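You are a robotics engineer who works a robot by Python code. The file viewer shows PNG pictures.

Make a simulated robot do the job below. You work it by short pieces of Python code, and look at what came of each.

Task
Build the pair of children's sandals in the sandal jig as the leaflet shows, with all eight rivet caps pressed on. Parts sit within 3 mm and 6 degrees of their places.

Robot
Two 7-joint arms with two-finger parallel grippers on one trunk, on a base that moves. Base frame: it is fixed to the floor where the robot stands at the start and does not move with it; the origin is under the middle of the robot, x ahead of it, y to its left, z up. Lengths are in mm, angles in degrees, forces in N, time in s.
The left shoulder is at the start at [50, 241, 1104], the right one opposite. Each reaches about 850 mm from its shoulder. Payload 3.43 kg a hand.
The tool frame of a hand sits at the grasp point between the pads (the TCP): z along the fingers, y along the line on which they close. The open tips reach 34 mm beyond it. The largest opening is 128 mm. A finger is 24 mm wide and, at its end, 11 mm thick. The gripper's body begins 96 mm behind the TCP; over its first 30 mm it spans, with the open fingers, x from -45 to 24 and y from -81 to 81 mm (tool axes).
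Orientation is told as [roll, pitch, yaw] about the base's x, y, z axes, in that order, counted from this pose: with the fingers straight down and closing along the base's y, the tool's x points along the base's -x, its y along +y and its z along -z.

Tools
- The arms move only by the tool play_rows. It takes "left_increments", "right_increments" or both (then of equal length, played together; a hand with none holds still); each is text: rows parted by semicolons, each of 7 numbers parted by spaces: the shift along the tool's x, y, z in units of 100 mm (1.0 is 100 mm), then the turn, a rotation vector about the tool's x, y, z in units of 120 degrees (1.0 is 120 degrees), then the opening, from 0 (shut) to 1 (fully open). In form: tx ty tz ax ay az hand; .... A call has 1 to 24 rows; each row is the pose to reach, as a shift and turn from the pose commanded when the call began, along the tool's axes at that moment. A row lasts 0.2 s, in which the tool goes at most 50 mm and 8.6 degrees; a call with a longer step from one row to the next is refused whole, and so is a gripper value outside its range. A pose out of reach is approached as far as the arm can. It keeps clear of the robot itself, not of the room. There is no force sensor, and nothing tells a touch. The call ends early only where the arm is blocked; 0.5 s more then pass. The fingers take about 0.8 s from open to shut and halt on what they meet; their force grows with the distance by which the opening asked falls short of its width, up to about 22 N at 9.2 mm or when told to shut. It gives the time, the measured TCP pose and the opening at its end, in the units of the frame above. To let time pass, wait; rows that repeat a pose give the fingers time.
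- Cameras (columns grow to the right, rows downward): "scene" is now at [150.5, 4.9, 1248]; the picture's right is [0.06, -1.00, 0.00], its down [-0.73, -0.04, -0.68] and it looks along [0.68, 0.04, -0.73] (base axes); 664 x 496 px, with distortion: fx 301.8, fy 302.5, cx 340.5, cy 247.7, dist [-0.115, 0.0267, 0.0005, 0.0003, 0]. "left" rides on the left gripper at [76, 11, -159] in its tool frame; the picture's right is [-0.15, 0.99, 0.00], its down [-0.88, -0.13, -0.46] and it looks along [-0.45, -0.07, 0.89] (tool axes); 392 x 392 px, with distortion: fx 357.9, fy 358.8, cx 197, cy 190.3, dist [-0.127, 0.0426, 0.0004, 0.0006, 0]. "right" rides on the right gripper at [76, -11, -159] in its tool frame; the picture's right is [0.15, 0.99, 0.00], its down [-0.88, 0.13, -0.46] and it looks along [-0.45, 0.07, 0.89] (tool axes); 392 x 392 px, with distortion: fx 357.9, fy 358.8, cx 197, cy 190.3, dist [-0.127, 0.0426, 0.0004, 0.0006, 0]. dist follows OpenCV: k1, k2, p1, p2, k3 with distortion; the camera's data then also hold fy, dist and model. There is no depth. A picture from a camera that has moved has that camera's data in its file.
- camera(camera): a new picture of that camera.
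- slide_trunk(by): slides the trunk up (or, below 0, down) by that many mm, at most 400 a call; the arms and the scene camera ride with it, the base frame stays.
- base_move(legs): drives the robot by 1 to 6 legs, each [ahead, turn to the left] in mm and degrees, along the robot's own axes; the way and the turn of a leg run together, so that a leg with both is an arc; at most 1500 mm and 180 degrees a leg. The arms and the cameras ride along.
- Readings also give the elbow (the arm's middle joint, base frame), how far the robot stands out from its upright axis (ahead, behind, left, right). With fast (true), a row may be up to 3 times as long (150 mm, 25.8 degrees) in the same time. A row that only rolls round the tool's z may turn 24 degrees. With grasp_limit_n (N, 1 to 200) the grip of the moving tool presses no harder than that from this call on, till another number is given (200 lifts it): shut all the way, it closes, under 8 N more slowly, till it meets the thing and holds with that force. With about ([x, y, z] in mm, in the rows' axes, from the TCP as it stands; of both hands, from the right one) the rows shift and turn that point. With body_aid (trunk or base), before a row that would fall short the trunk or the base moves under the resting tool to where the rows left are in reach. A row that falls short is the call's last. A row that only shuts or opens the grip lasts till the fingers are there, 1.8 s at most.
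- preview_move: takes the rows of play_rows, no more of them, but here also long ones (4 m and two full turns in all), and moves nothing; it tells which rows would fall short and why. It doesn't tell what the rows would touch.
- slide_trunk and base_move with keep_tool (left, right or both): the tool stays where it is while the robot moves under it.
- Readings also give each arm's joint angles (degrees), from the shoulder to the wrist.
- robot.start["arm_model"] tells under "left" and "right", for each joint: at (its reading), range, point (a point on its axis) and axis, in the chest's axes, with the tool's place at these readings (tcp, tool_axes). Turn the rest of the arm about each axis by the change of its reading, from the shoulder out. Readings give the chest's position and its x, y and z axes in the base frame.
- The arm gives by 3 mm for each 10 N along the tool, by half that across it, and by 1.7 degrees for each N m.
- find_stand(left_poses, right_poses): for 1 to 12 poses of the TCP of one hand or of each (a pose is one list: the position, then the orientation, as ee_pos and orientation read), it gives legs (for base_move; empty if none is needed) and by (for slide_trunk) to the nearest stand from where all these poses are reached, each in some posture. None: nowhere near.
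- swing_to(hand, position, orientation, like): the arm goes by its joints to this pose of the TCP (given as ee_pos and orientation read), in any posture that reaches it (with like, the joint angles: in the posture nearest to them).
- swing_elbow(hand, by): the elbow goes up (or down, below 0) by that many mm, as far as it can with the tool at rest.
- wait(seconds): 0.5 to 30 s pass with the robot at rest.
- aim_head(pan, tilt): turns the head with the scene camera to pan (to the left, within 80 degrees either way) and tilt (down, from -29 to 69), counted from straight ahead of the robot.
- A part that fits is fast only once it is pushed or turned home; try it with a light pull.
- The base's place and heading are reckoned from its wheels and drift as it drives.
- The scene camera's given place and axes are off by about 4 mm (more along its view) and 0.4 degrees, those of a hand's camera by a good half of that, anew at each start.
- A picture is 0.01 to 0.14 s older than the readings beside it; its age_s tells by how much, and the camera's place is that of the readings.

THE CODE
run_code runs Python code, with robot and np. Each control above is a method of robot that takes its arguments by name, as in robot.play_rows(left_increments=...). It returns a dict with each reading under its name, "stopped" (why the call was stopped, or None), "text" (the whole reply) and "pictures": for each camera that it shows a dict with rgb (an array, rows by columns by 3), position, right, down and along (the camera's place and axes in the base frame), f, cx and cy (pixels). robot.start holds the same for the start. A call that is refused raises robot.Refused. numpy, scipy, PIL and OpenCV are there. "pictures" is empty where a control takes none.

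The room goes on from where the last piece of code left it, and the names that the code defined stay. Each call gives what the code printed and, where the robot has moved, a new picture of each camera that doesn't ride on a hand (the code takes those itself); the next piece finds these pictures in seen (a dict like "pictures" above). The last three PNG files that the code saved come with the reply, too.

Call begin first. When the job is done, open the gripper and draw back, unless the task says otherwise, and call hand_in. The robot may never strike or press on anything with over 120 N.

Request:
begin()

```text
The code runs in /workdir/runs/start0.
t: 0.0
left_ee_pos: [350.3, 128.5, 1081.0]
left_orientation: [0.0, 0.0, 0.0]
left_opening: 128.1
left_joint angles: [122.5, 36.6, -86.5, 109.6, 122.9, -101.8, 77.3]
left_elbow: [270.2, 409.1, 1247.0]
right_ee_pos: [321.7, -190.7, 1030.8]
right_orientation: [0.1, 0.0, 0.0]
right_opening: 128.0
right_joint angles: [98.5, 48.2, -64.3, 124.5, -65.7, 112.3, -97.5]
right_elbow: [265.4, -459.4, 1144.3]
trunk travel left (down, up): [-275.0, 126.0]
robot x, y, heading: [1.9, -0.4, 0.1]
stands out: [395.0, 280.0, 469.0, 528.0]
chest position: [0.2, 1.0, 1103.9]
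chest axes: [[1.0, 0.0, 0.0], [0.0, 1.0, 0.0], [0.0, 0.0, 1.0]]
head pan, tilt: [3.5, 46.8]
at 0 s; pictures: scene
```

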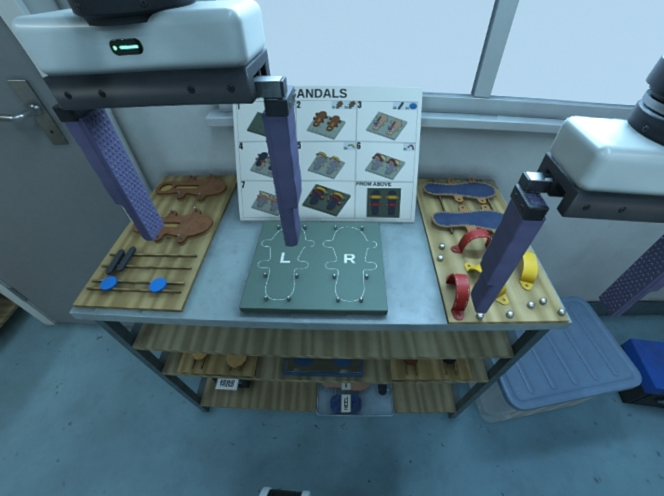

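```python
from PIL import Image
print({k:(v if k!='pictures' else None) for k,v in robot.start.items()})
def save(p,name,s=2):
    im=Image.fromarray(p['rgb']); im=im.resize((im.width*s,im.height*s),Image.LANCZOS); im.save(name)
for c in ['scene','left','right']:
    r=robot.camera(camera=c)
    p=r['pictures'][c]
    print({k:v for k,v in p.items() if k!='rgb'})
    save(p,c+'.png')
```

```text
{'stopped': None, 'text': 't: 0.0\nleft_ee_pos: [350.3, 128.5, 1081.0]\nleft_orientation: [0.0, 0.0, 0.0]\nleft_opening: 128.1\nleft_joint angles: [122.5, 36.6, -86.5, 109.6, 122.9, -101.8, 77.3]\nleft_elbow: [270.2, 409.1, 1247.0]\nright_ee_pos: [321.7, -190.7, 1030.8]\nright_orientation: [0.1, 0.0, 0.0]\nright_opening: 128.0\nright_joint angles: [98.5, 48.2, -64.3, 124.5, -65.7, 112.3, -97.5]\nright_elbow: [265.4, -459.4, 1144.3]\ntrunk travel left (down, up): [-275.0, 126.0]\nrobot x, y, heading: [1.9, -0.4, 0.1]\nstands out: [395.0, 280.0, 469.0, 528.0]\nchest position: [0.2, 1.0, 1103.9]\nchest axes: [[1.0, 0.0, 0.0], [0.0, 1.0, 0.0], [0.0, 0.0, 1.0]]\nhead pan, tilt: [3.5, 46.8]', 't': 0.0, 'left_ee_pos': [350.3, 128.5, 1081.0], 'left_orientation': [0.0, 0.0, 0.0], 'left_opening': 128.1, 'left_joint angles': [122.5, 36.6, -86.5, 109.6, 122.9, -101.8, 77.3], 'left_elbow': [270.2, 409.1, 1247.0], 'right_ee_pos': [321.7, -190.7, 1030.8], 'right_orientation': [0.1, 0.0, 0.0], 'right_opening': 128.0, 'right_joint angles': [98.5, 48.2, -64.3, 124.5, -65.7, 112.3, -97.5], 'right_elbow': [265.4, -459.4, 1144.3], 'trunk travel left (down, up)': [-275.0, 126.0], 'robot x, y, heading': [1.9, -0.4, 0.1], 'stands out': [395.0, 280.0, 469.0, 528.0], 'chest position': [0.2, 1.0, 1103.9], 'chest axes': [[1.0, 0.0, 0.0], [0.0, 1.0, 0.0], [0.0, 0.0, 1.0]], 'head pan, tilt': [3.5, 46.8], 'pictures':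 None, 'arm_model': {'left': {'at': [122.52, 36.58, -86.49, 109.57, 122.87, -101.84, 77.33], 'range': [[-66.0, 170.0], [-23.0, 147.0], [-147.0, 147.0], [2.0, 144.0], [-164.0, 164.0], [-115.0, 115.0], [-172.0, 172.0]], 'point': [[50.0, 176.7, 0.0], [50.0, 241.1, 0.0], [113.0, 296.6, 40.2], [269.3, 409.9, 141.3], [305.8, 324.0, 171.6], [349.6, 129.3, 213.5], [349.6, 129.2, 158.5]], 'axis': [[0.0, -1.0, 0.0], [-0.5376, 0.0, 0.8432], [-0.6771, -0.5959, -0.4317], [0.5674, -0.0492, -0.822], [-0.2147, 0.9548, -0.2054], [-0.9756, -0.2194, 0.0], [-0.0001, 0.0002, 1.0]], 'slides': [False, False, False, False, False, False, False], 'tcp': [349.6, 129.2, -22.5], 'tool_axes': [[-1.0, -0.0001, -0.0001], [-0.0001, 1.0, -0.0002], [0.0001, -0.0002, -1.0]]}, 'right': {'at': [98.48, 48.18, -64.29, 124.46, -65.73, 112.26, -97.53], 'range': [[-66.0, 170.0], [-23.0, 147.0], [-147.0, 147.0], [2.0, 144.0], [-164.0, 164.0], [-115.0, 115.0], [-172.0, 172.0]], 'point': [[50.0, -176.8, 0.0], [50.0, -241.2, 0.0], [111.3, -310.5, 9.1], [266.4, -460.2, 41.0], [295.8, -377.6, 85.1], [320.6, -190.5, 162.6], [320.6, -190.5, 107.6]], 'axis': [[0.0, -1.0, 0.0], [0.1474, 0.0, -0.9891], [0.6595, -0.7453, 0.0983], [-0.4526, -0.2892, 0.8435], [0.1218, 0.917, 0.3797], [-0.9913, 0.1314, 0.0006], [-0.0004, 0.0011, -1.0]], 'slides': [False, False, False, False, False, False, False], 'tcp': [320.5, -190.3, -73.4], 'tool_axes': [[-1.0, 0.0004, 0.0004], [0.0004, 1.0, 0.0011], [-0.0004, 0.0011, -1.0]]}}}
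{'position': array([ 150.5,    4.9, 1248. ]), 'right': array([ 0.0612, -0.9981,  0.    ]), 'down': array([-0.7279, -0.0447, -0.6842]), 'along': array([ 0.6829,  0.0419, -0.7293]), 'f': 301.8, 'cx': 340.5, 'cy': 247.7, 'fy': 302.5, 'dist': array([-0.115 ,  0.0267,  0.0005,  0.0003,  0.    ]), 'model': 'radial', 'age_s': 0.045}
{'position': array([ 272.7,  140. , 1239.2]), 'right': array([ 1.459e-01,  9.893e-01, -9.000e-04]), 'down': array([ 0.8805, -0.1295,  0.4561]), 'along': array([ 0.4511, -0.0673, -0.89  ]), 'f': 357.9, 'cx': 197.0, 'cy': 190.3, 'fy': 358.8, 'dist': array([-0.127 ,  0.0426,  0.0004,  0.0006,  0.    ]), 'model': 'radial', 'age_s': 0.051}
{'position': array([ 243.9, -201.8, 1189. ]), 'right': array([-1.457e-01,  9.893e-01,  1.000e-04]), 'down': array([0.8808, 0.1297, 0.4554]), 'along': array([ 0.4506,  0.0665, -0.8902]), 'f': 357.9, 'cx': 197.0, 'cy': 190.3, 'fy': 358.8, 'dist': array([-0.127 ,  0.0426,  0.0004,  0.0006,  0.    ]), 'model': 'radial', 'age_s': 0.045}
at 0 s; pictures: scene.png, left.png, right.png
```

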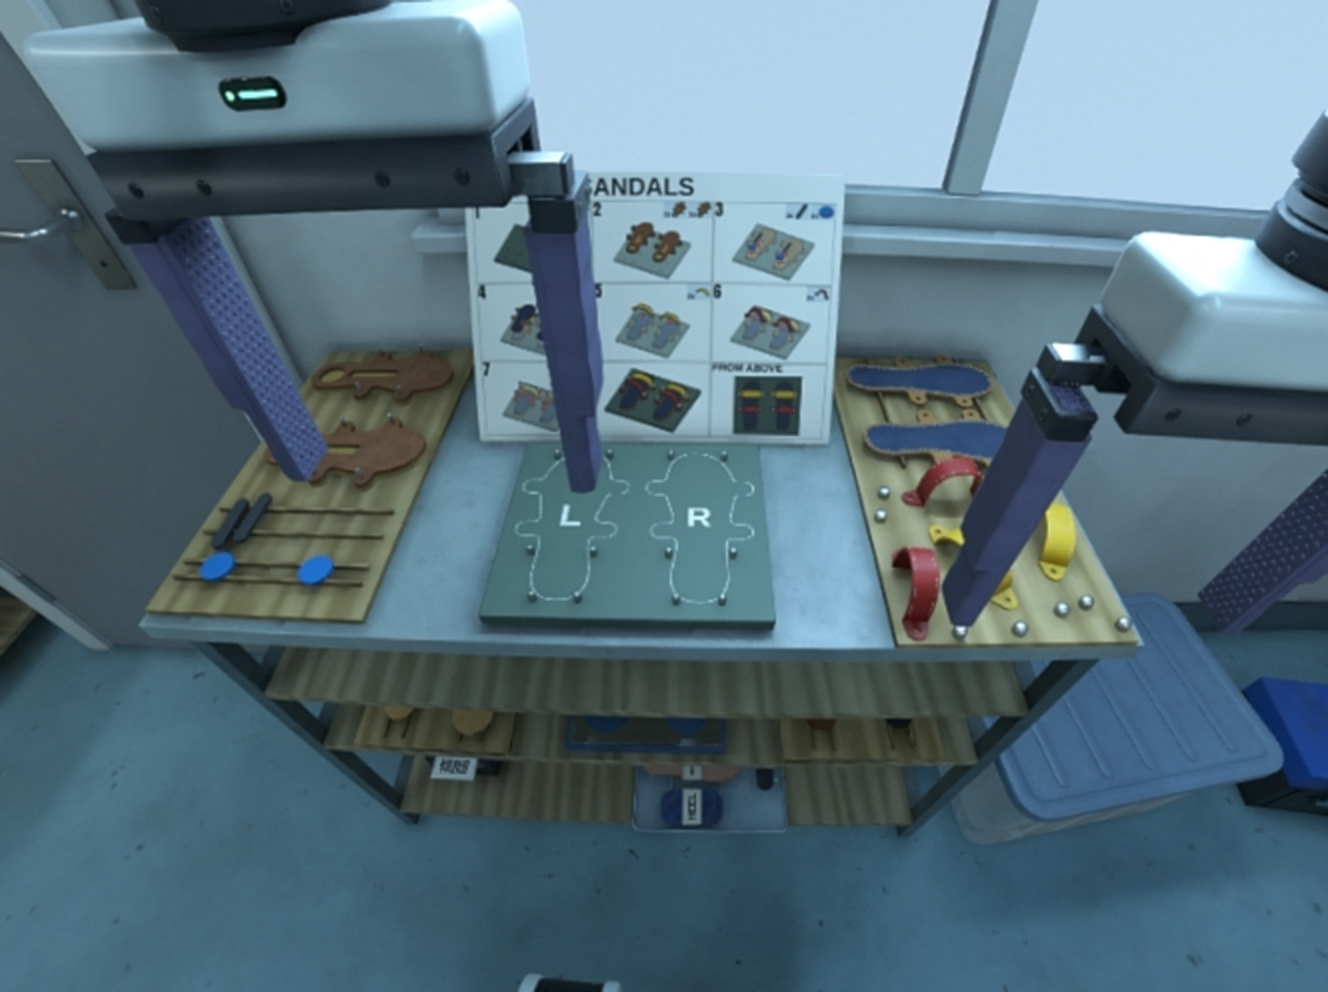

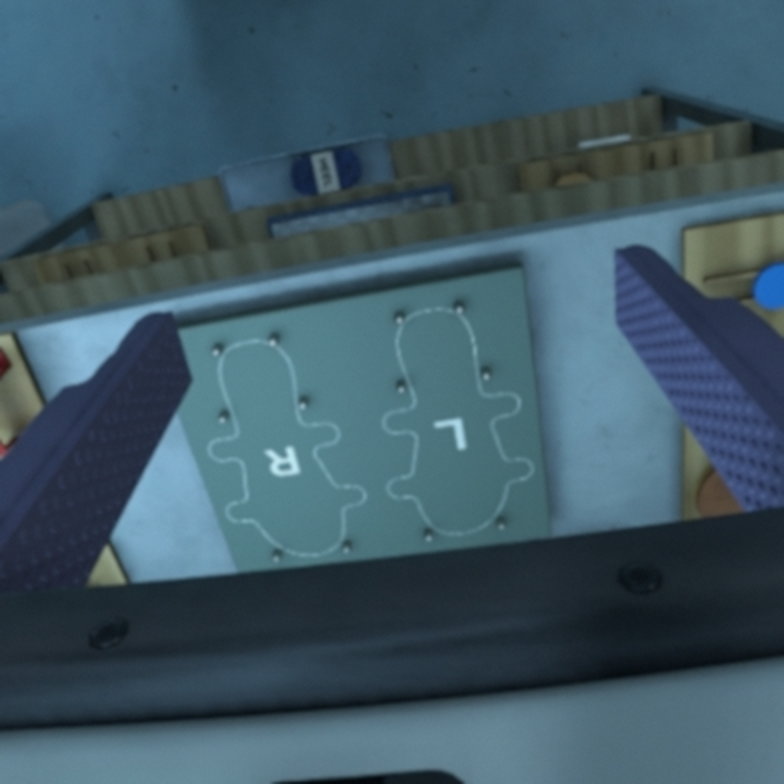

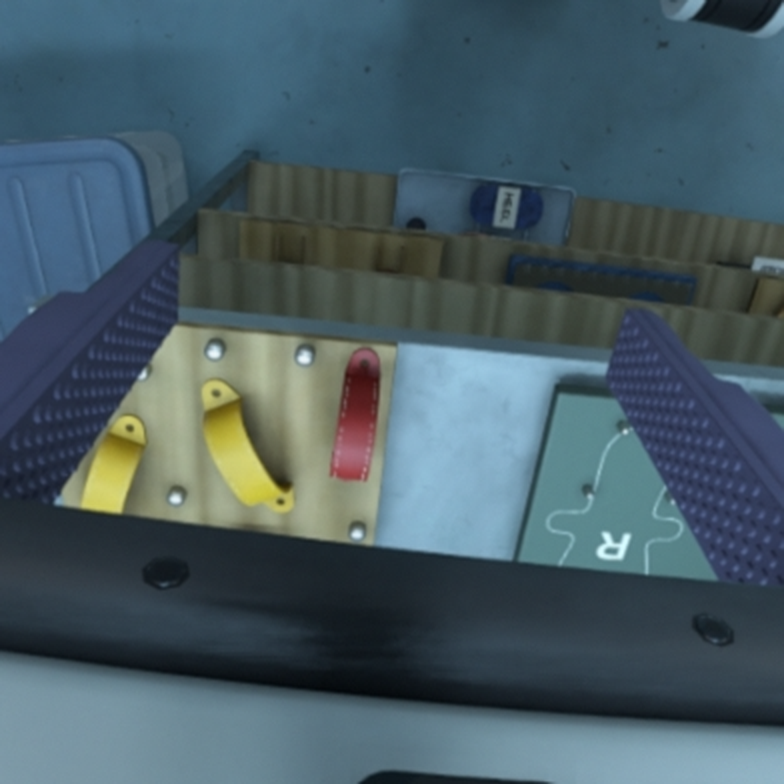

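```python
lib = r'''
import numpy as np, cv2, time
from PIL import Image, ImageDraw
from scipy.spatial.transform import Rotation as Rot
R0=np.diag([-1.,1,-1])
def o2R(o): return Rot.from_euler('xyz',o,degrees=True).as_matrix()@R0
def R2o(R): return Rot.from_matrix(R@R0).as_euler('xyz',degrees=True)
def Kd(p):
    return np.array([[p['f'],0,p['cx']],[0,p['fy'],p['cy']],[0,0,1.]]),np.array(p['dist'],float)
def camR(p): return np.array([p['right'],p['down'],p['along']],float).T
def ray(p,uv):
    K,d=Kd(p)
    uv=np.array(uv,float).reshape(-1,1,2)
    n=cv2.undistortPointsIter(uv,K,d,None,None,(3,50,1e-9)).reshape(-1,2)
    v=np.c_[n,np.ones(len(n))]@camR(p).T
    return v/np.linalg.norm(v,axis=1,keepdims=True)
def onz(p,uv,z):
    v=ray(p,uv); o=np.array(p['position'],float)
    t=(z-o[2])/v[:,2]
    return np.squeeze(o+v*t[:,None])
def proj(p,X):
    K,d=Kd(p); X=np.array(X,float).reshape(-1,3)
    Xc=(X-np.array(p['position']))@camR(p)
    x=Xc[:,0]/Xc[:,2]; y=Xc[:,1]/Xc[:,2]; r2=x*x+y*y
    f=1+d[0]*r2+d[1]*r2*r2+d[4]*r2**3
    xd=x*f+2*d[2]*x*y+d[3]*(r2+2*x*x); yd=y*f+d[2]*(r2+2*y*y)+2*d[3]*x*y
    return np.squeeze(np.c_[K[0,0]*xd+K[0,2],K[1,1]*yd+K[1,2]])
def tri(obs):
    A=np.zeros((3,3)); b=np.zeros(3); L=[]
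    for p,uv in obs:
        v=ray(p,uv)[0]; o=np.array(p['position'],float); M=np.eye(3)-np.outer(v,v); A+=M; b+=M@o; L.append((M,o))
    X=np.linalg.solve(A,b)
    return X,[round(float(np.linalg.norm(M@(X-o))),2) for M,o in L]
def save(p,name,s=2,box=None,rot=False):
    a=p['rgb'] if isinstance(p,dict) else p
    im=Image.fromarray(a)
    if box: im=im.crop(box)
    im=im.resize((int(im.width*s),int(im.height*s)),Image.BICUBIC)
    if rot: im=im.rotate(180)
    im.save(name)
def ortho(p,z,x0,x1,y0,y1,s=3,grid=20,name=None,marks=None,gain=1.0):
    # top view: up = +x, left = +y ; s px per mm
    W=int((y1-y0)*s); H=int((x1-x0)*s)
    cc,rr=np.meshgrid(np.arange(W),np.arange(H))
    X=np.stack([x1-(rr+.5)/s,y1-(cc+.5)/s,np.full(cc.shape,float(z))],-1).reshape(-1,3)
    uv=proj(p,X).astype(np.float32).reshape(H,W,2)
    Xc=(X-np.array(p['position']))@camR(p)
    bad=((Xc[:,2]<=0)|((Xc[:,0]**2+Xc[:,1]**2)>Xc[:,2]**2*3.2)).reshape(H,W)
    uv[bad]=-10
    a=cv2.remap(p['rgb'],uv[...,0],uv[...,1],cv2.INTER_CUBIC)
    if gain!=1: a=np.clip(a.astype(float)*gain,0,255).astype(np.uint8)
    if name:
        im=Image.fromarray(a); d=ImageDraw.Draw(im,'RGBA')
        if grid:
            for x in np.arange(np.ceil(x0/grid)*grid,x1,grid):
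                r=(x1-x)*s; d.line([(0,r),(W,r)],fill=(255,255,255,60)); d.text((2,r-11),str(int(x)),fill=(255,255,0))
            for y in np.arange(np.ceil(y0/grid)*grid,y1,grid):
                c=(y1-y)*s; d.line([(c,0),(c,H)],fill=(255,255,255,60)); d.text((c+2,2),str(int(y)),fill=(255,255,0))
        if marks is not None:
            for m in marks:
                r=(x1-m[0])*s; c=(y1-m[1])*s
                d.line([(c-5,r),(c+5,r)],fill=(255,0,255)); d.line([(c,r-5),(c,r+5)],fill=(255,0,255))
        im.save(name)
    return a
'''
open('lib.py','w').write(lib); exec(lib)
P={c:robot.camera(camera=c)['pictures'][c] for c in ['scene','left','right']}
print(tri([(P['scene'],(699/2,517/2)),(P['left'],(283/2,461/2)),(P['right'],(613/2,546/2))]))
print(tri([(P['scene'],(532/2,597/2)),(P['left'],(460/2,307/2))]))
print(tri([(P['scene'],(722/2,601/2)),(P['left'],(216/2,351/2)),(P['right'],(626/2,428/2))]))
print(tri([(P['scene'],(1020/2,629/2)),(P['right'],(215/2,350/2))]))
```

```text
(array([563.28871172,  10.6630203 , 777.66077085]), [1.54, 0.64, 1.53])
(array([453.21494866, 159.86758725, 781.45718243]), [2.62, 2.62])
(array([460.02515532, -14.12802098, 783.91182832]), [3.13, 2.05, 1.35])
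(array([ 444.12060581, -287.11106154,  779.36653501]), [1.99, 1.99])
at 0 s; pictures: none, as the robot has not moved
```

```python
lib2 = r'''
S={'last':None}
CMD={}   # tracked commanded pose
GR={'left':1.0,'right':1.0}
def upd(r):
    if 'left_ee_pos' in r: S['last']=r
    return r
def pose(h,r=None):
    r=r or S['last']
    return np.array(r[h+'_ee_pos'],float),o2R(r[h+'_orientation'])
def sync(h=None):
    for k in ([h] if h else ['left','right']): CMD[k]=pose(k)
def st(h=None):
    r=S['last']
    for k in ([h] if h else ['left','right']):
        p,R=pose(k); e=p-CMD[k][0]; er=np.degrees(Rot.from_matrix(R@CMD[k][1].T).as_rotvec())
        print(k,'t',r['t'],r[k+'_ee_pos'],r[k+'_orientation'],'open',r[k+'_opening'],'err',e.round(1),er.round(1),'J',r[k+'_joint angles'])
def mkrows(h,targets,step=40,astep=7.5,g=None):
    p0,R0_=CMD[h]; rows=[]; pp,RR=p0,R0_
    g0=GR[h] if g is None else g
    for (p,R) in targets:
        rv=Rot.from_matrix(RR.T@R).as_rotvec()
        n=int(max(1,np.ceil(np.linalg.norm(p-pp)/step-1e-6),np.ceil(np.degrees(np.linalg.norm(rv))/astep-1e-6)))
        for i in range(1,n+1):
            rows.append((pp+(p-pp)*i/n,RR@Rot.from_rotvec(rv*i/n).as_matrix(),g0))
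        pp,RR=p,R
    return rows
def rowtext(h,rows):
    p0,R0_=CMD[h]; out=[]
    for p,R,g in rows:
        t=R0_.T@(p-p0)/100; a=np.degrees(Rot.from_matrix(R0_.T@R).as_rotvec())/120
        out.append(' '.join('%.5f'%v for v in [*t,*a,g]))
    return '; '.join(out)
def play(h,rows,**kw):
    r=None
    for i in range(0,len(rows),24):
        ch=rows[i:i+24]
        r=upd(robot.play_rows(**{h+'_increments':rowtext(h,ch)},**kw))
        GR[h]=ch[-1][2]
        if r['stopped']:
            print('STOPPED',r['stopped']); sync(h); return r
        CMD[h]=(ch[-1][0].copy(),ch[-1][1].copy())
    return r
def asR(h,o):
    if o is None: return CMD[h][1]
    o=np.array(o,float)
    return o if o.shape==(3,3) else o2R(o)
def mv(h,p=None,o=None,step=40,astep=7.5,g=None,hold=0,**kw):
    p=CMD[h][0] if p is None else np.array(p,float)
    rows=mkrows(h,[(p,asR(h,o))],step,astep,g)
    rows+= [rows[-1]]*hold
    return play(h,rows,**kw)
def rel(h,d,**kw): return mv(h,CMD[h][0]+np.array(d,float),**kw)
def grip(h,mm,n=3,**kw):
    p,R=CMD[h]
    r=play(h,[(p,R,float(np.clip(mm/128.,0,1)))]*n,**kw)
    return r[h+'_opening']
def prev(h,targets):
    rows=[(np.array(p,float),asR(h,o),GR[h]) for p,o in targets]
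    r=robot.preview_move(**{h+'_increments':rowtext(h,rows)})
    return r['text']
def cam(c):
    r=robot.camera(camera=c); upd(r); p=r['pictures'][c]
    p['pose']={k:pose(k) for k in ['left','right']}
    return p
'''
open('lib2.py','w').write(lib2); exec(lib2)
upd(robot.start); sync()
print(prev('left',[([350,330,1050],[0,0,0])]))
print(prev('right',[([350,-330,1050],[0,0,0])]))
mv('left',[330,380,1080],[0,0,0]); mv('right',[330,-380,1080],[0,0,0]); st()
r=robot.aim_head(pan=3,tilt=35); upd(r)
p=cam('scene'); save(p,'a.png',4,box=(200,120,470,420))
```

```text
every row is in reach
every row is in reach
left t 3.4 [328.2, 380.8, 1081.0] [0.1, 0.0, 0.0] open 128.1 err [-1.8  0.8  1. ] [0.1 0.  0. ] J [146.2, 75.3, -111.7, 111.3, 115.8, -115.3, 39.2]
right t 3.4 [327.1, -379.6, 1082.5] [0.5, 0.0, 0.0] open 128.0 err [-2.9  0.4  2.5] [0.5 0.  0. ] J [146.4, 75.3, -111.8, 111.4, -63.8, 115.2, -140.6]
at 5 s; pictures: scene, a.png
```

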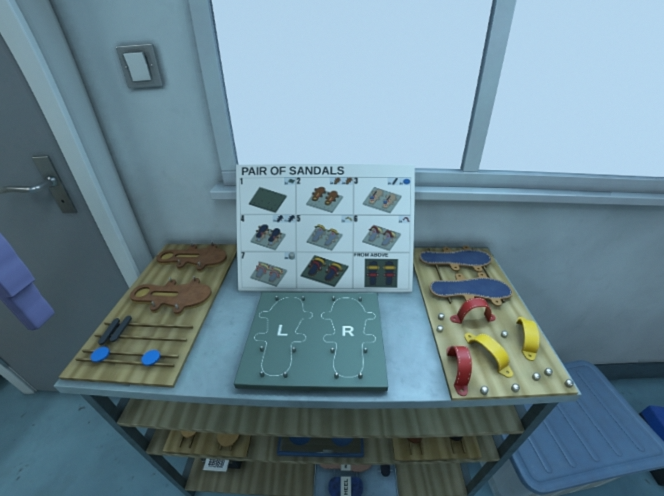

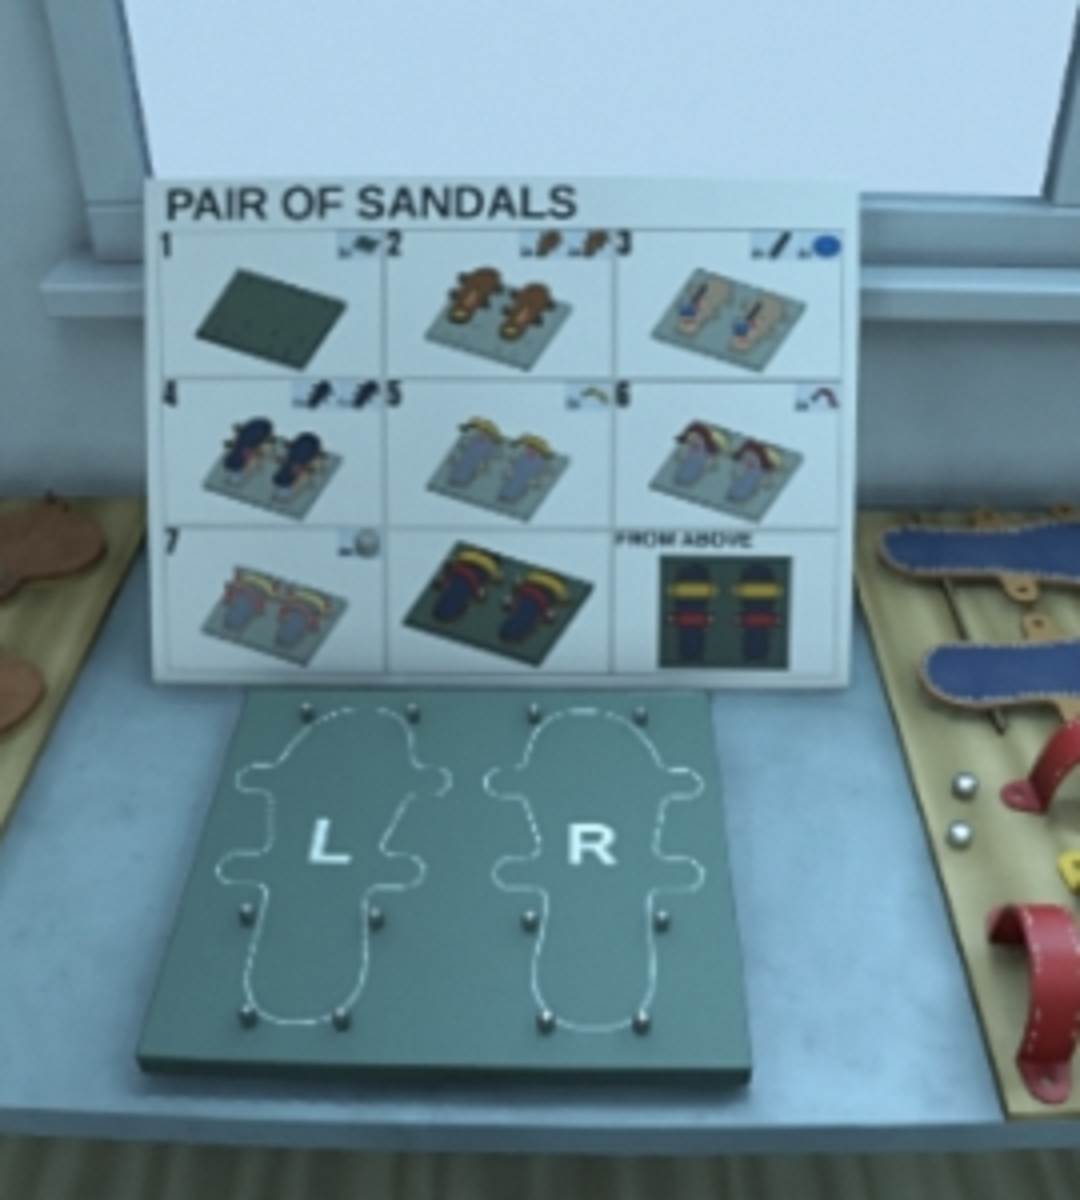

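```python
p0=p
ortho(p0,772,380,820,-480,560,s=1.5,grid=50,name='a.png')
for uv in [(238,291),(412,292),(56,384),(581,396),(177,386),(452,399),(165,245),(238,245),(415,248),(484,248)]:
    print(uv,onz(p0,uv,762).round())
print(ray(p0,(237,165)),ray(p0,(414,168)),p0['position'])
print(tri([(p0,(414.5,168)),(P['scene'],(845/2,176/2))]))
```

```text
(238, 291) [678. 283. 762.]
(412, 292) [ 698. -140.  762.]
(56, 384) [399. 558. 762.]
(581, 396) [ 434. -416.  762.]
(177, 386) [422. 317. 762.]
(452, 399) [ 429. -175.  762.]
(165, 245) [860. 580. 762.]
(238, 245) [872. 349. 762.]
(415, 248) [ 884. -174.  762.]
(484, 248) [ 896. -383.  762.]
[[ 0.87460863  0.36745082 -0.31629044]] [[ 0.92418491 -0.18313016 -0.33517994]] [ 158.9    4.7 1266. ]
(array([ 648.54962823,  -92.99481028, 1088.44104957]), [0.16, 0.16])
at 5 s; pictures: a.png
```

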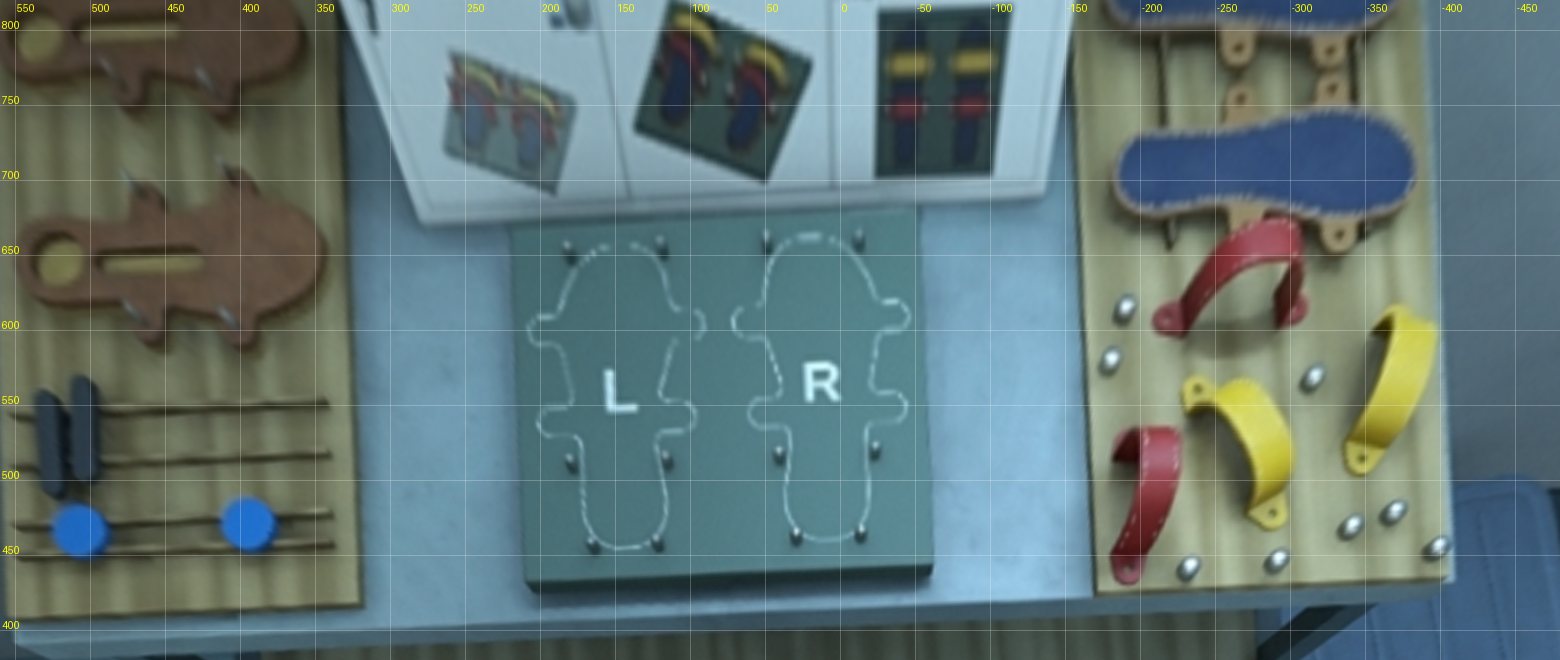

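```python
CAMT={'left':np.array([76,11,-159.]),'right':np.array([76,-11,-159.])}
B=np.array([688,71,762.]); U=np.array([0.522,0.02,0.853]); RT=np.array([0.047,-0.999,0])
def lookpose(h,target,o,dist):
    R=o2R(o); d=-CAMT[h]/np.linalg.norm(CAMT[h])
    return np.array(target)-R@d*(dist-np.linalg.norm(CAMT[h]))
o=[0,-30,0]
t=lookpose('right',B+U*215+RT*70,o,300); print(t)
print(prev('right',[([450,-150,1030],[0,-15,0]),(t,o)]))
mv('right',[450,-150,1030],[0,-15,0]); mv('right',t,o); st('right')
p=cam('right'); save(p,'a.png',3,rot=True)
```

```text
[ 701.94063486   -2.31916135 1015.08539182]
every row is in reach
right t 8.5 [701.4, -3.6, 1013.7] [0.0, -30.0, -0.2] open 128.0 err [-0.5 -1.3 -1.4] [ 0.   0.  -0.2] J [108.3, -7.8, -109.7, 34.4, -81.7, 70.4, -137.2]
at 9 s; pictures: scene, a.png
```

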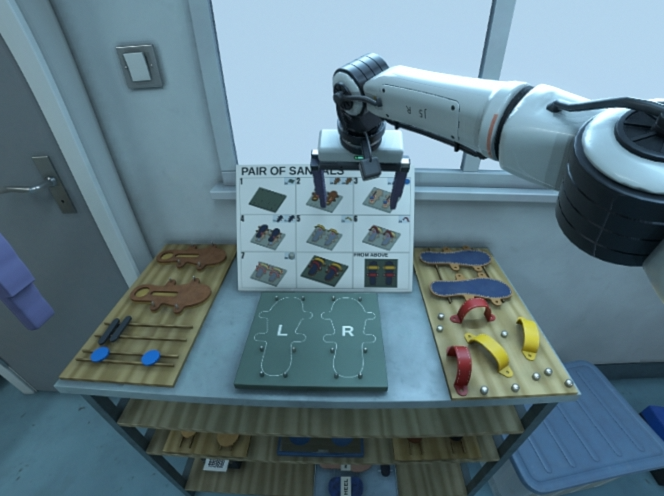

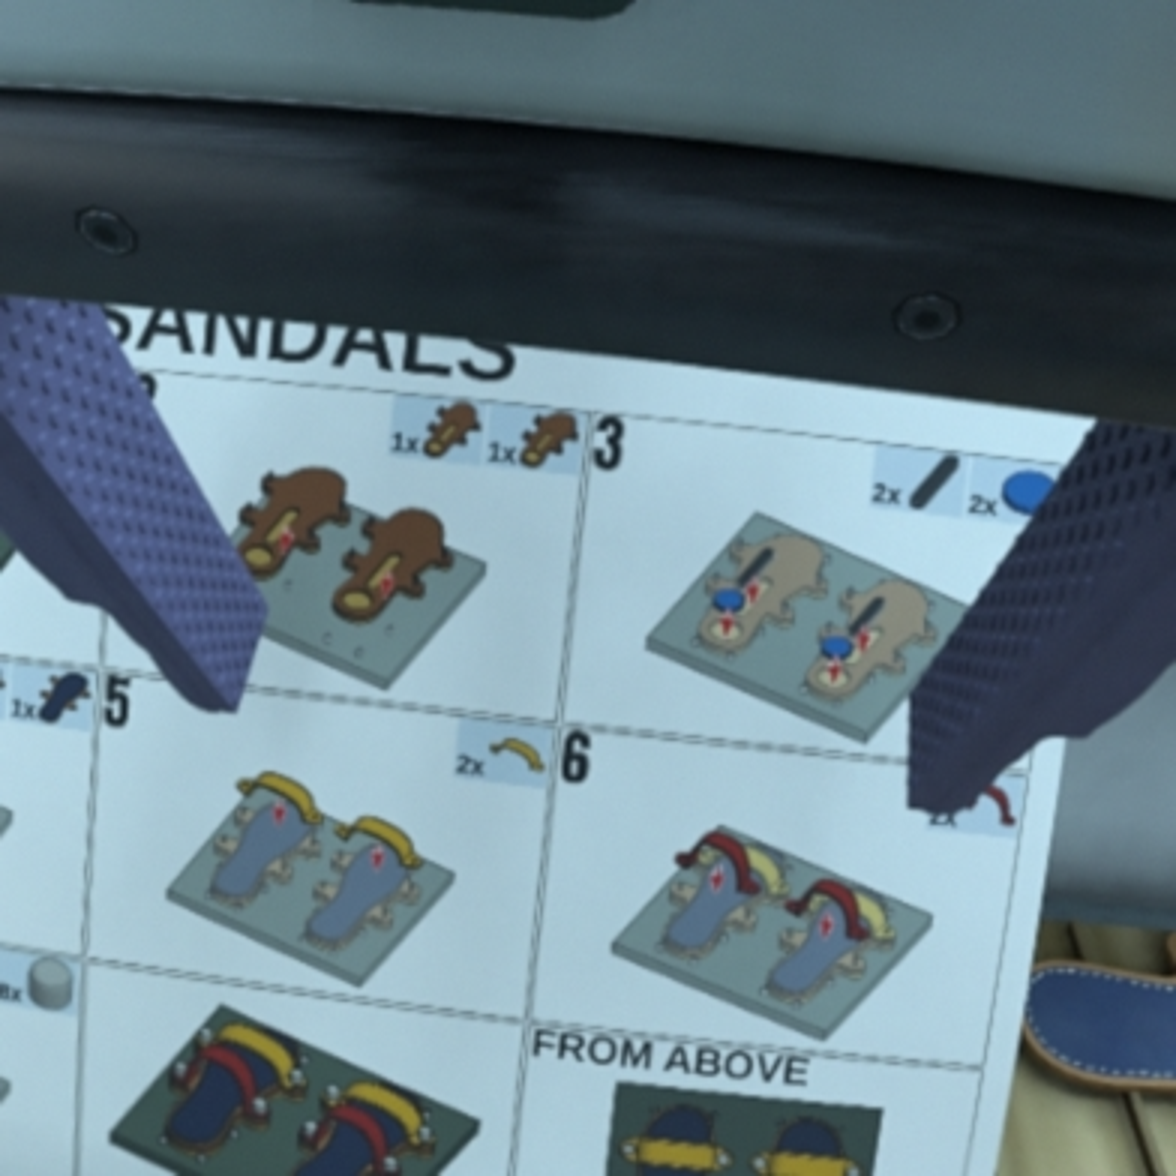

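```python
t=lookpose('right',B+U*70+RT*70,o,270); print(t)
mv('right',t); st('right')
p=cam('right'); save(p,'a.png',3,rot=True)
t=lookpose('right',B+U*85+RT*-95,o,270); print(t,prev('right',[(t,o)]))
mv('right',t); st('right')
p=cam('right'); save(p,'b.png',3,rot=True)
t=lookpose('right',B+U*200+RT*-80,o,290); print(t,prev('right',[(t,o)]))
```

```text
[650.94036445  -3.35024522 874.46154871]
right t 9.8 [647.9, -2.0, 872.5] [0.0, -30.3, -0.1] open 128.0 err [-3.   1.4 -2. ] [-0.  -0.3 -0.1] J [104.6, 0.4, -121.2, 65.0, -92.3, 55.5, -110.3]
[651.01536445 161.78475478 887.25654871] right hand would fall short: row 1 (row 1: the arm would meet the robot's body; short by 70.0 mm and 0.0 degrees; no clear posture reaches the last pose from here; it does with the base 200.0 mm ahead and 0.0 to the left; it does with the tool turned by [18.0, -21.0, 11.0] degrees about the base axes; with body_aid the robot looks for a place from which the rows are in reach)
right t 11.0 [648.8, 94.0, 881.2] [-0.1, -30.0, -0.1] open 128.0 err [ -2.2 -67.8  -6.1] [-0.1  0.  -0.1] J [98.6, -17.7, -117.2, 40.2, -88.4, 61.6, -117.5]
[695.29054472 147.85381069 996.64411078] right hand would fall short: row 1 (row 1: the arm would meet the robot's body; short by 78.0 mm and 0.0 degrees; no clear posture reaches the last pose from here; it does with the base 100.0 mm ahead and 0.0 to the left; it does with the tool turned by [18.0, -21.0, 11.0] degrees about the base axes; with body_aid the robot looks for a place from which the rows are in reach)
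at 11 s; pictures: scene, a.png, b.png
```

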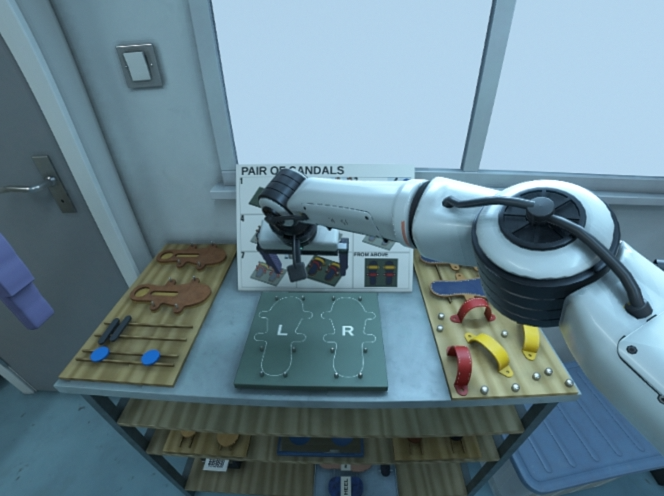

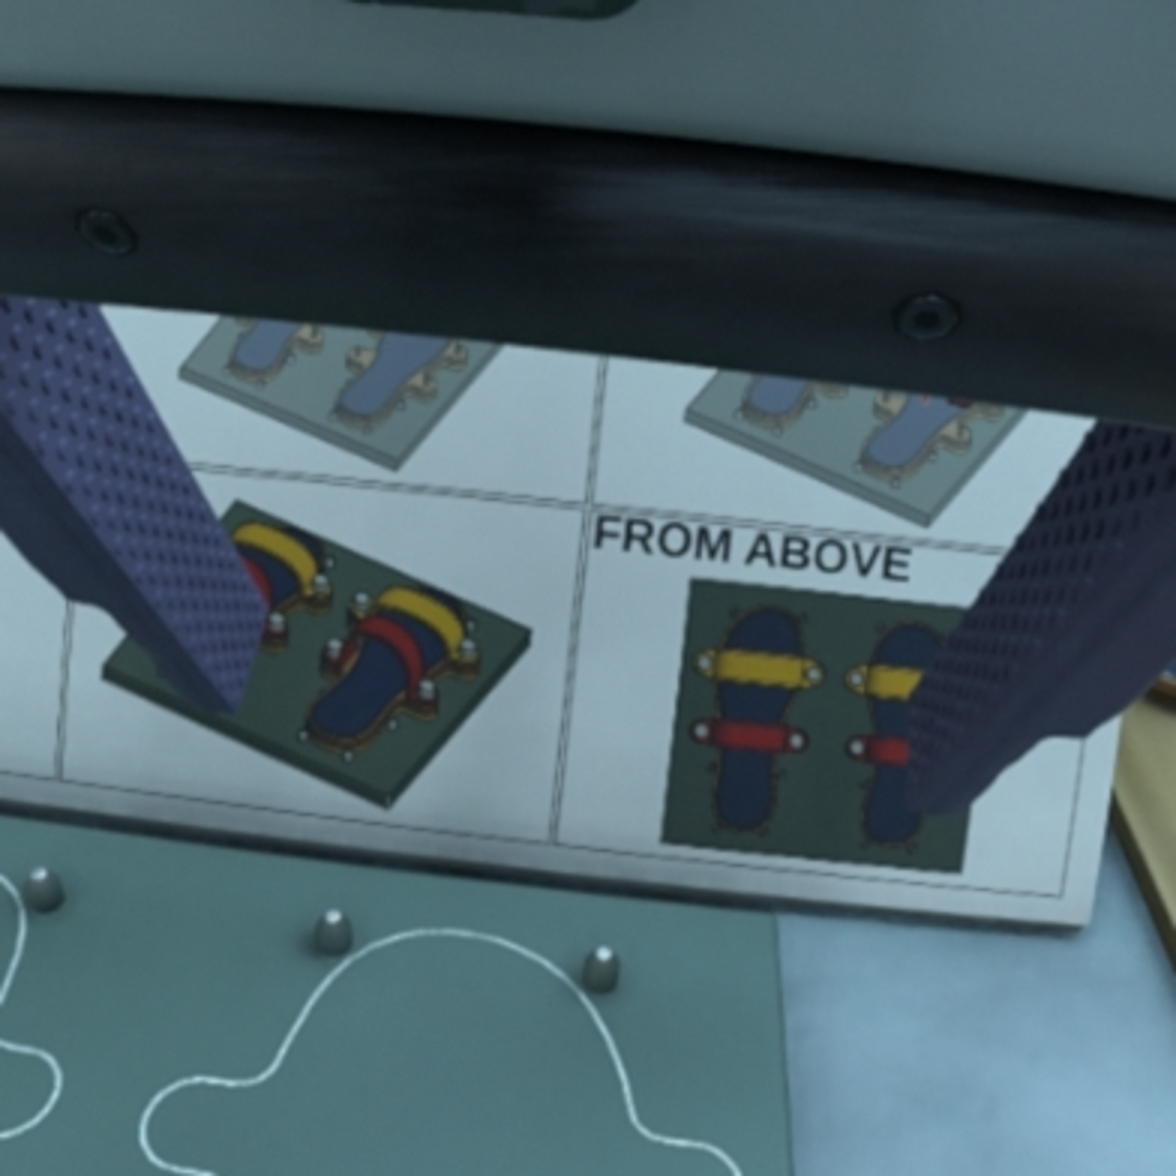

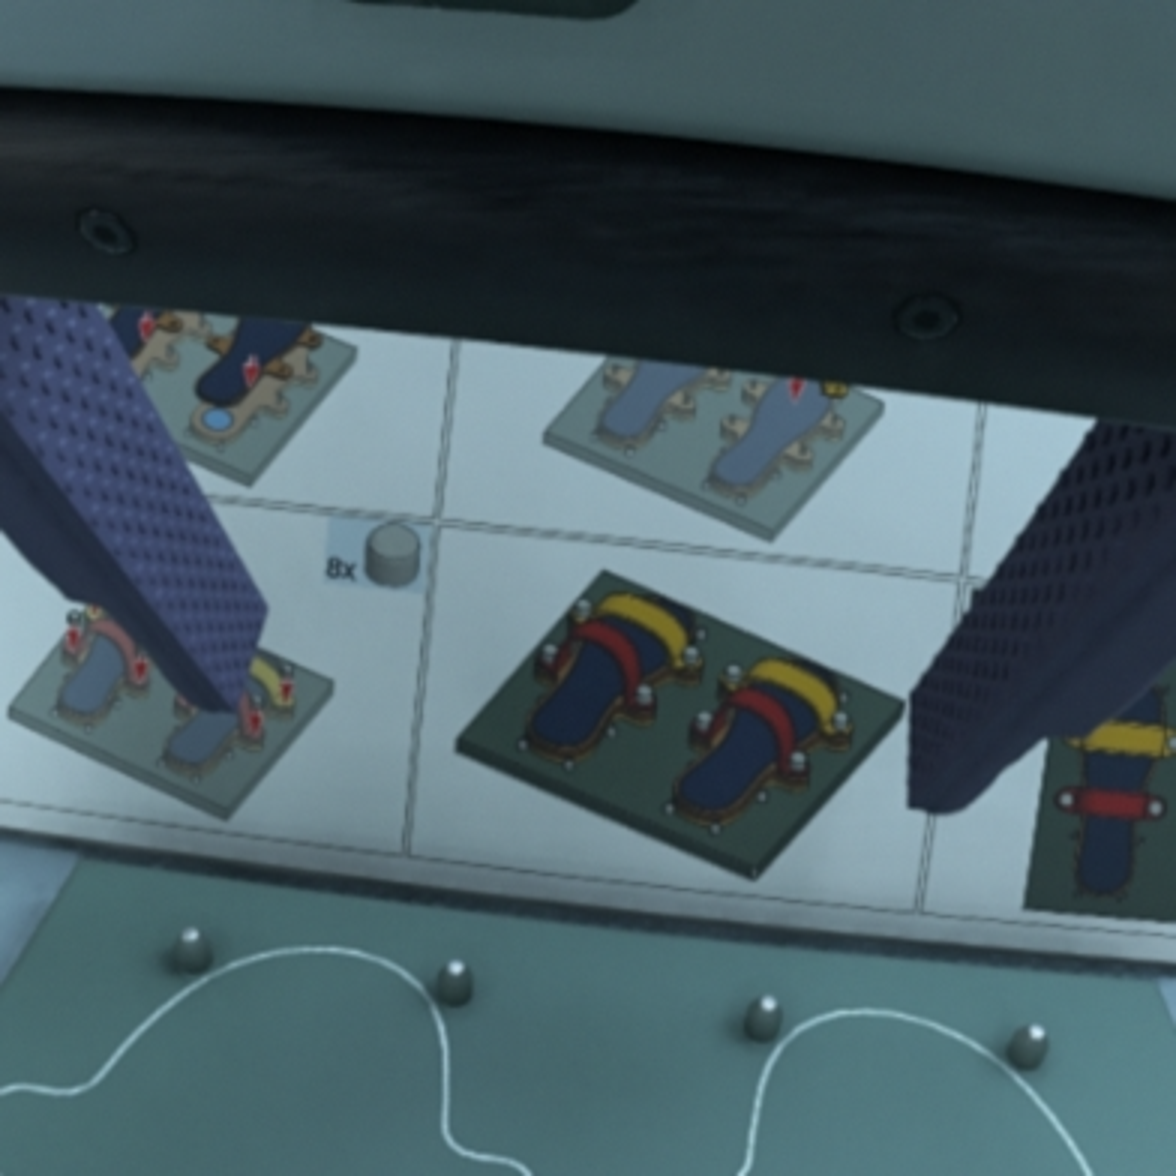

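```python
sync('right')
r=mv('right',[560,-150,1000],[0,-15,0]); r=mv('right',[400,-330,1000],[0,0,0]); st()
print(r['text'])
upd(robot.aim_head(pan=0,tilt=69)); p=cam('scene'); save(p,'a.png',2)
print(robot.find_stand(left_poses=[[790,450,800,0,0,0],[560,150,815,0,0,0]],right_poses=[[830,-280,800,0,0,0],[560,20,815,0,0,0]])['text'])
print(robot.find_stand(left_poses=[[560,20,815,0,0,0],[560,150,815,0,0,0]],right_poses=[[560,150,815,0,0,0],[560,20,815,0,0,0]])['text'])
```

```text
left t 14.8 [328.3, 381.3, 1082.7] [0.0, 0.0, 0.0] open 128.1 err [-1.7  1.3  2.7] [0. 0. 0.] J [146.2, 75.2, -111.7, 111.2, 115.9, -115.4, 39.2]
right t 14.8 [401.2, -330.6, 999.6] [0.0, 0.0, 0.4] open 128.0 err [ 1.2 -0.6 -0.4] [-0.   0.   0.4] J [131.8, 64.9, -116.0, 109.6, -70.1, 96.2, -138.6]
t: 14.8
left_ee_pos: [328.3, 381.3, 1082.7]
left_orientation: [0.0, 0.0, 0.0]
left_opening: 128.1
left_joint angles: [146.2, 75.2, -111.7, 111.2, 115.9, -115.4, 39.2]
left_elbow: [108.2, 532.8, 1180.4]
right_ee_pos: [401.2, -330.6, 999.6]
right_orientation: [0.0, 0.0, 0.4]
right_opening: 128.0
right_joint angles: [131.8, 64.9, -116.0, 109.6, -70.1, 96.2, -138.6]
right_elbow: [165.0, -513.8, 1196.0]
right joints allow a turn about the tool's z of: [310.0, -30.0]
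trunk travel left (down, up): [-275.0, 126.0]
robot x, y, heading: [1.9, -0.4, 0.1]
stands out: [448.0, 280.0, 601.0, 583.0]
chest position: [-0.2, 0.2, 1103.5]
chest axes: [[1.0, 0.0001, -0.0001], [-0.0001, 1.0, -0.0002], [0.0001, 0.0002, 1.0]]
head pan, tilt: [3.1, 35.1]
legs: None
by: None
legs: [[0.0, 45.0], [106.1, 0.0], [0.0, -45.0]]
by: 0.0
at 16 s; pictures: scene, a.png
```

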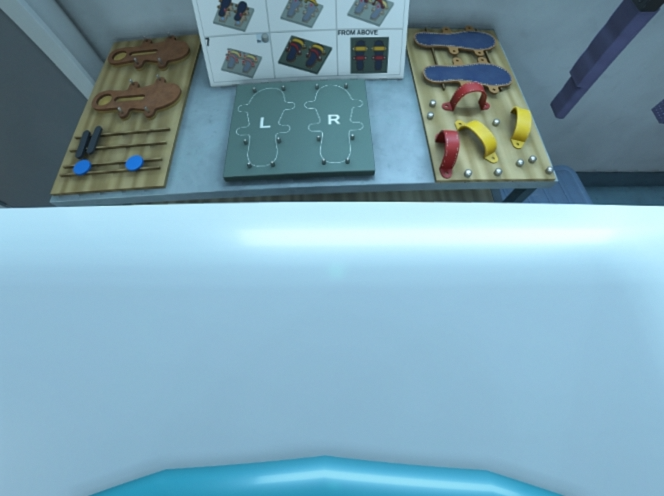

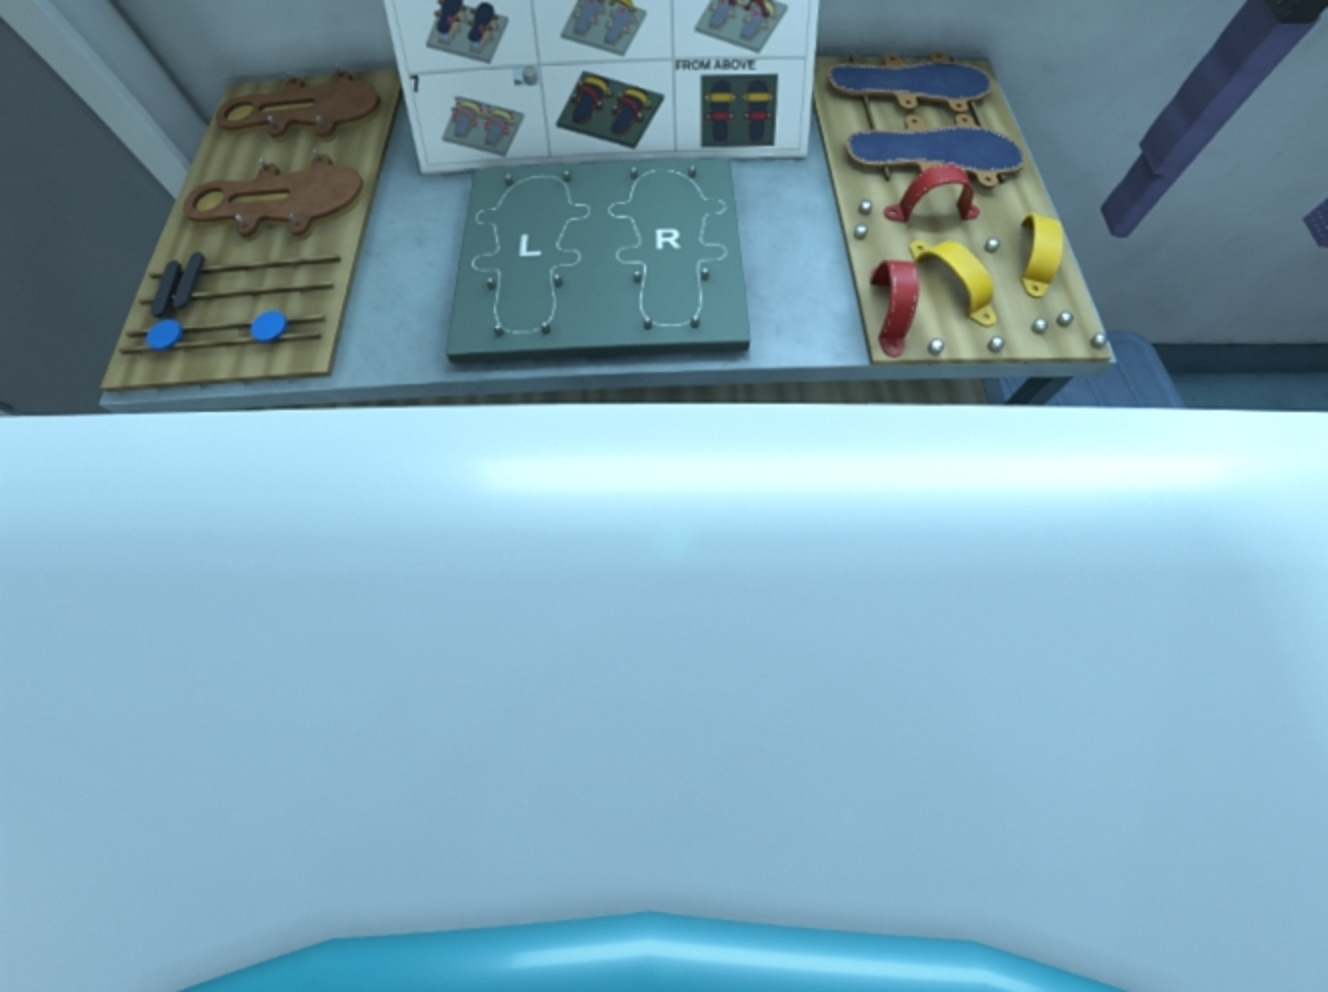

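```python
upd(robot.aim_head(pan=3,tilt=45))
print(prev('right',[([330,-250,1000],[0,25,0])]))
mv('right',[330,-250,1000],[0,20,0]); st('right')
p=cam('right'); save(p,'a.png',2.5,rot=True)
ortho(p,100,-100,700,-600,400,s=1,grid=50,name='b.png')
print(tri([(P['scene'],(570/2,985/2)),(P['right'],(720/2,20/2))]))
print(onz(P['scene'],[(415/2,822/2),(903/2,833/2)],0))
```

```text
every row is in reach
right t 18.5 [333.7, -250.2, 1001.1] [-0.1, 19.9, 0.4] open 128.0 err [ 3.7 -0.2  1.1] [-0.1 -0.1  0.4] J [128.9, 52.2, -115.9, 110.2, -50.8, 100.4, -127.0]
(array([177.00124593, 139.74439477, 368.74018529]), [3.81, 3.81])
[[ 416.99649198  541.77276828    0.        ]
 [ 458.90631716 -403.86509712    0.        ]]
at 18 s; pictures: scene, a.png, b.png
```

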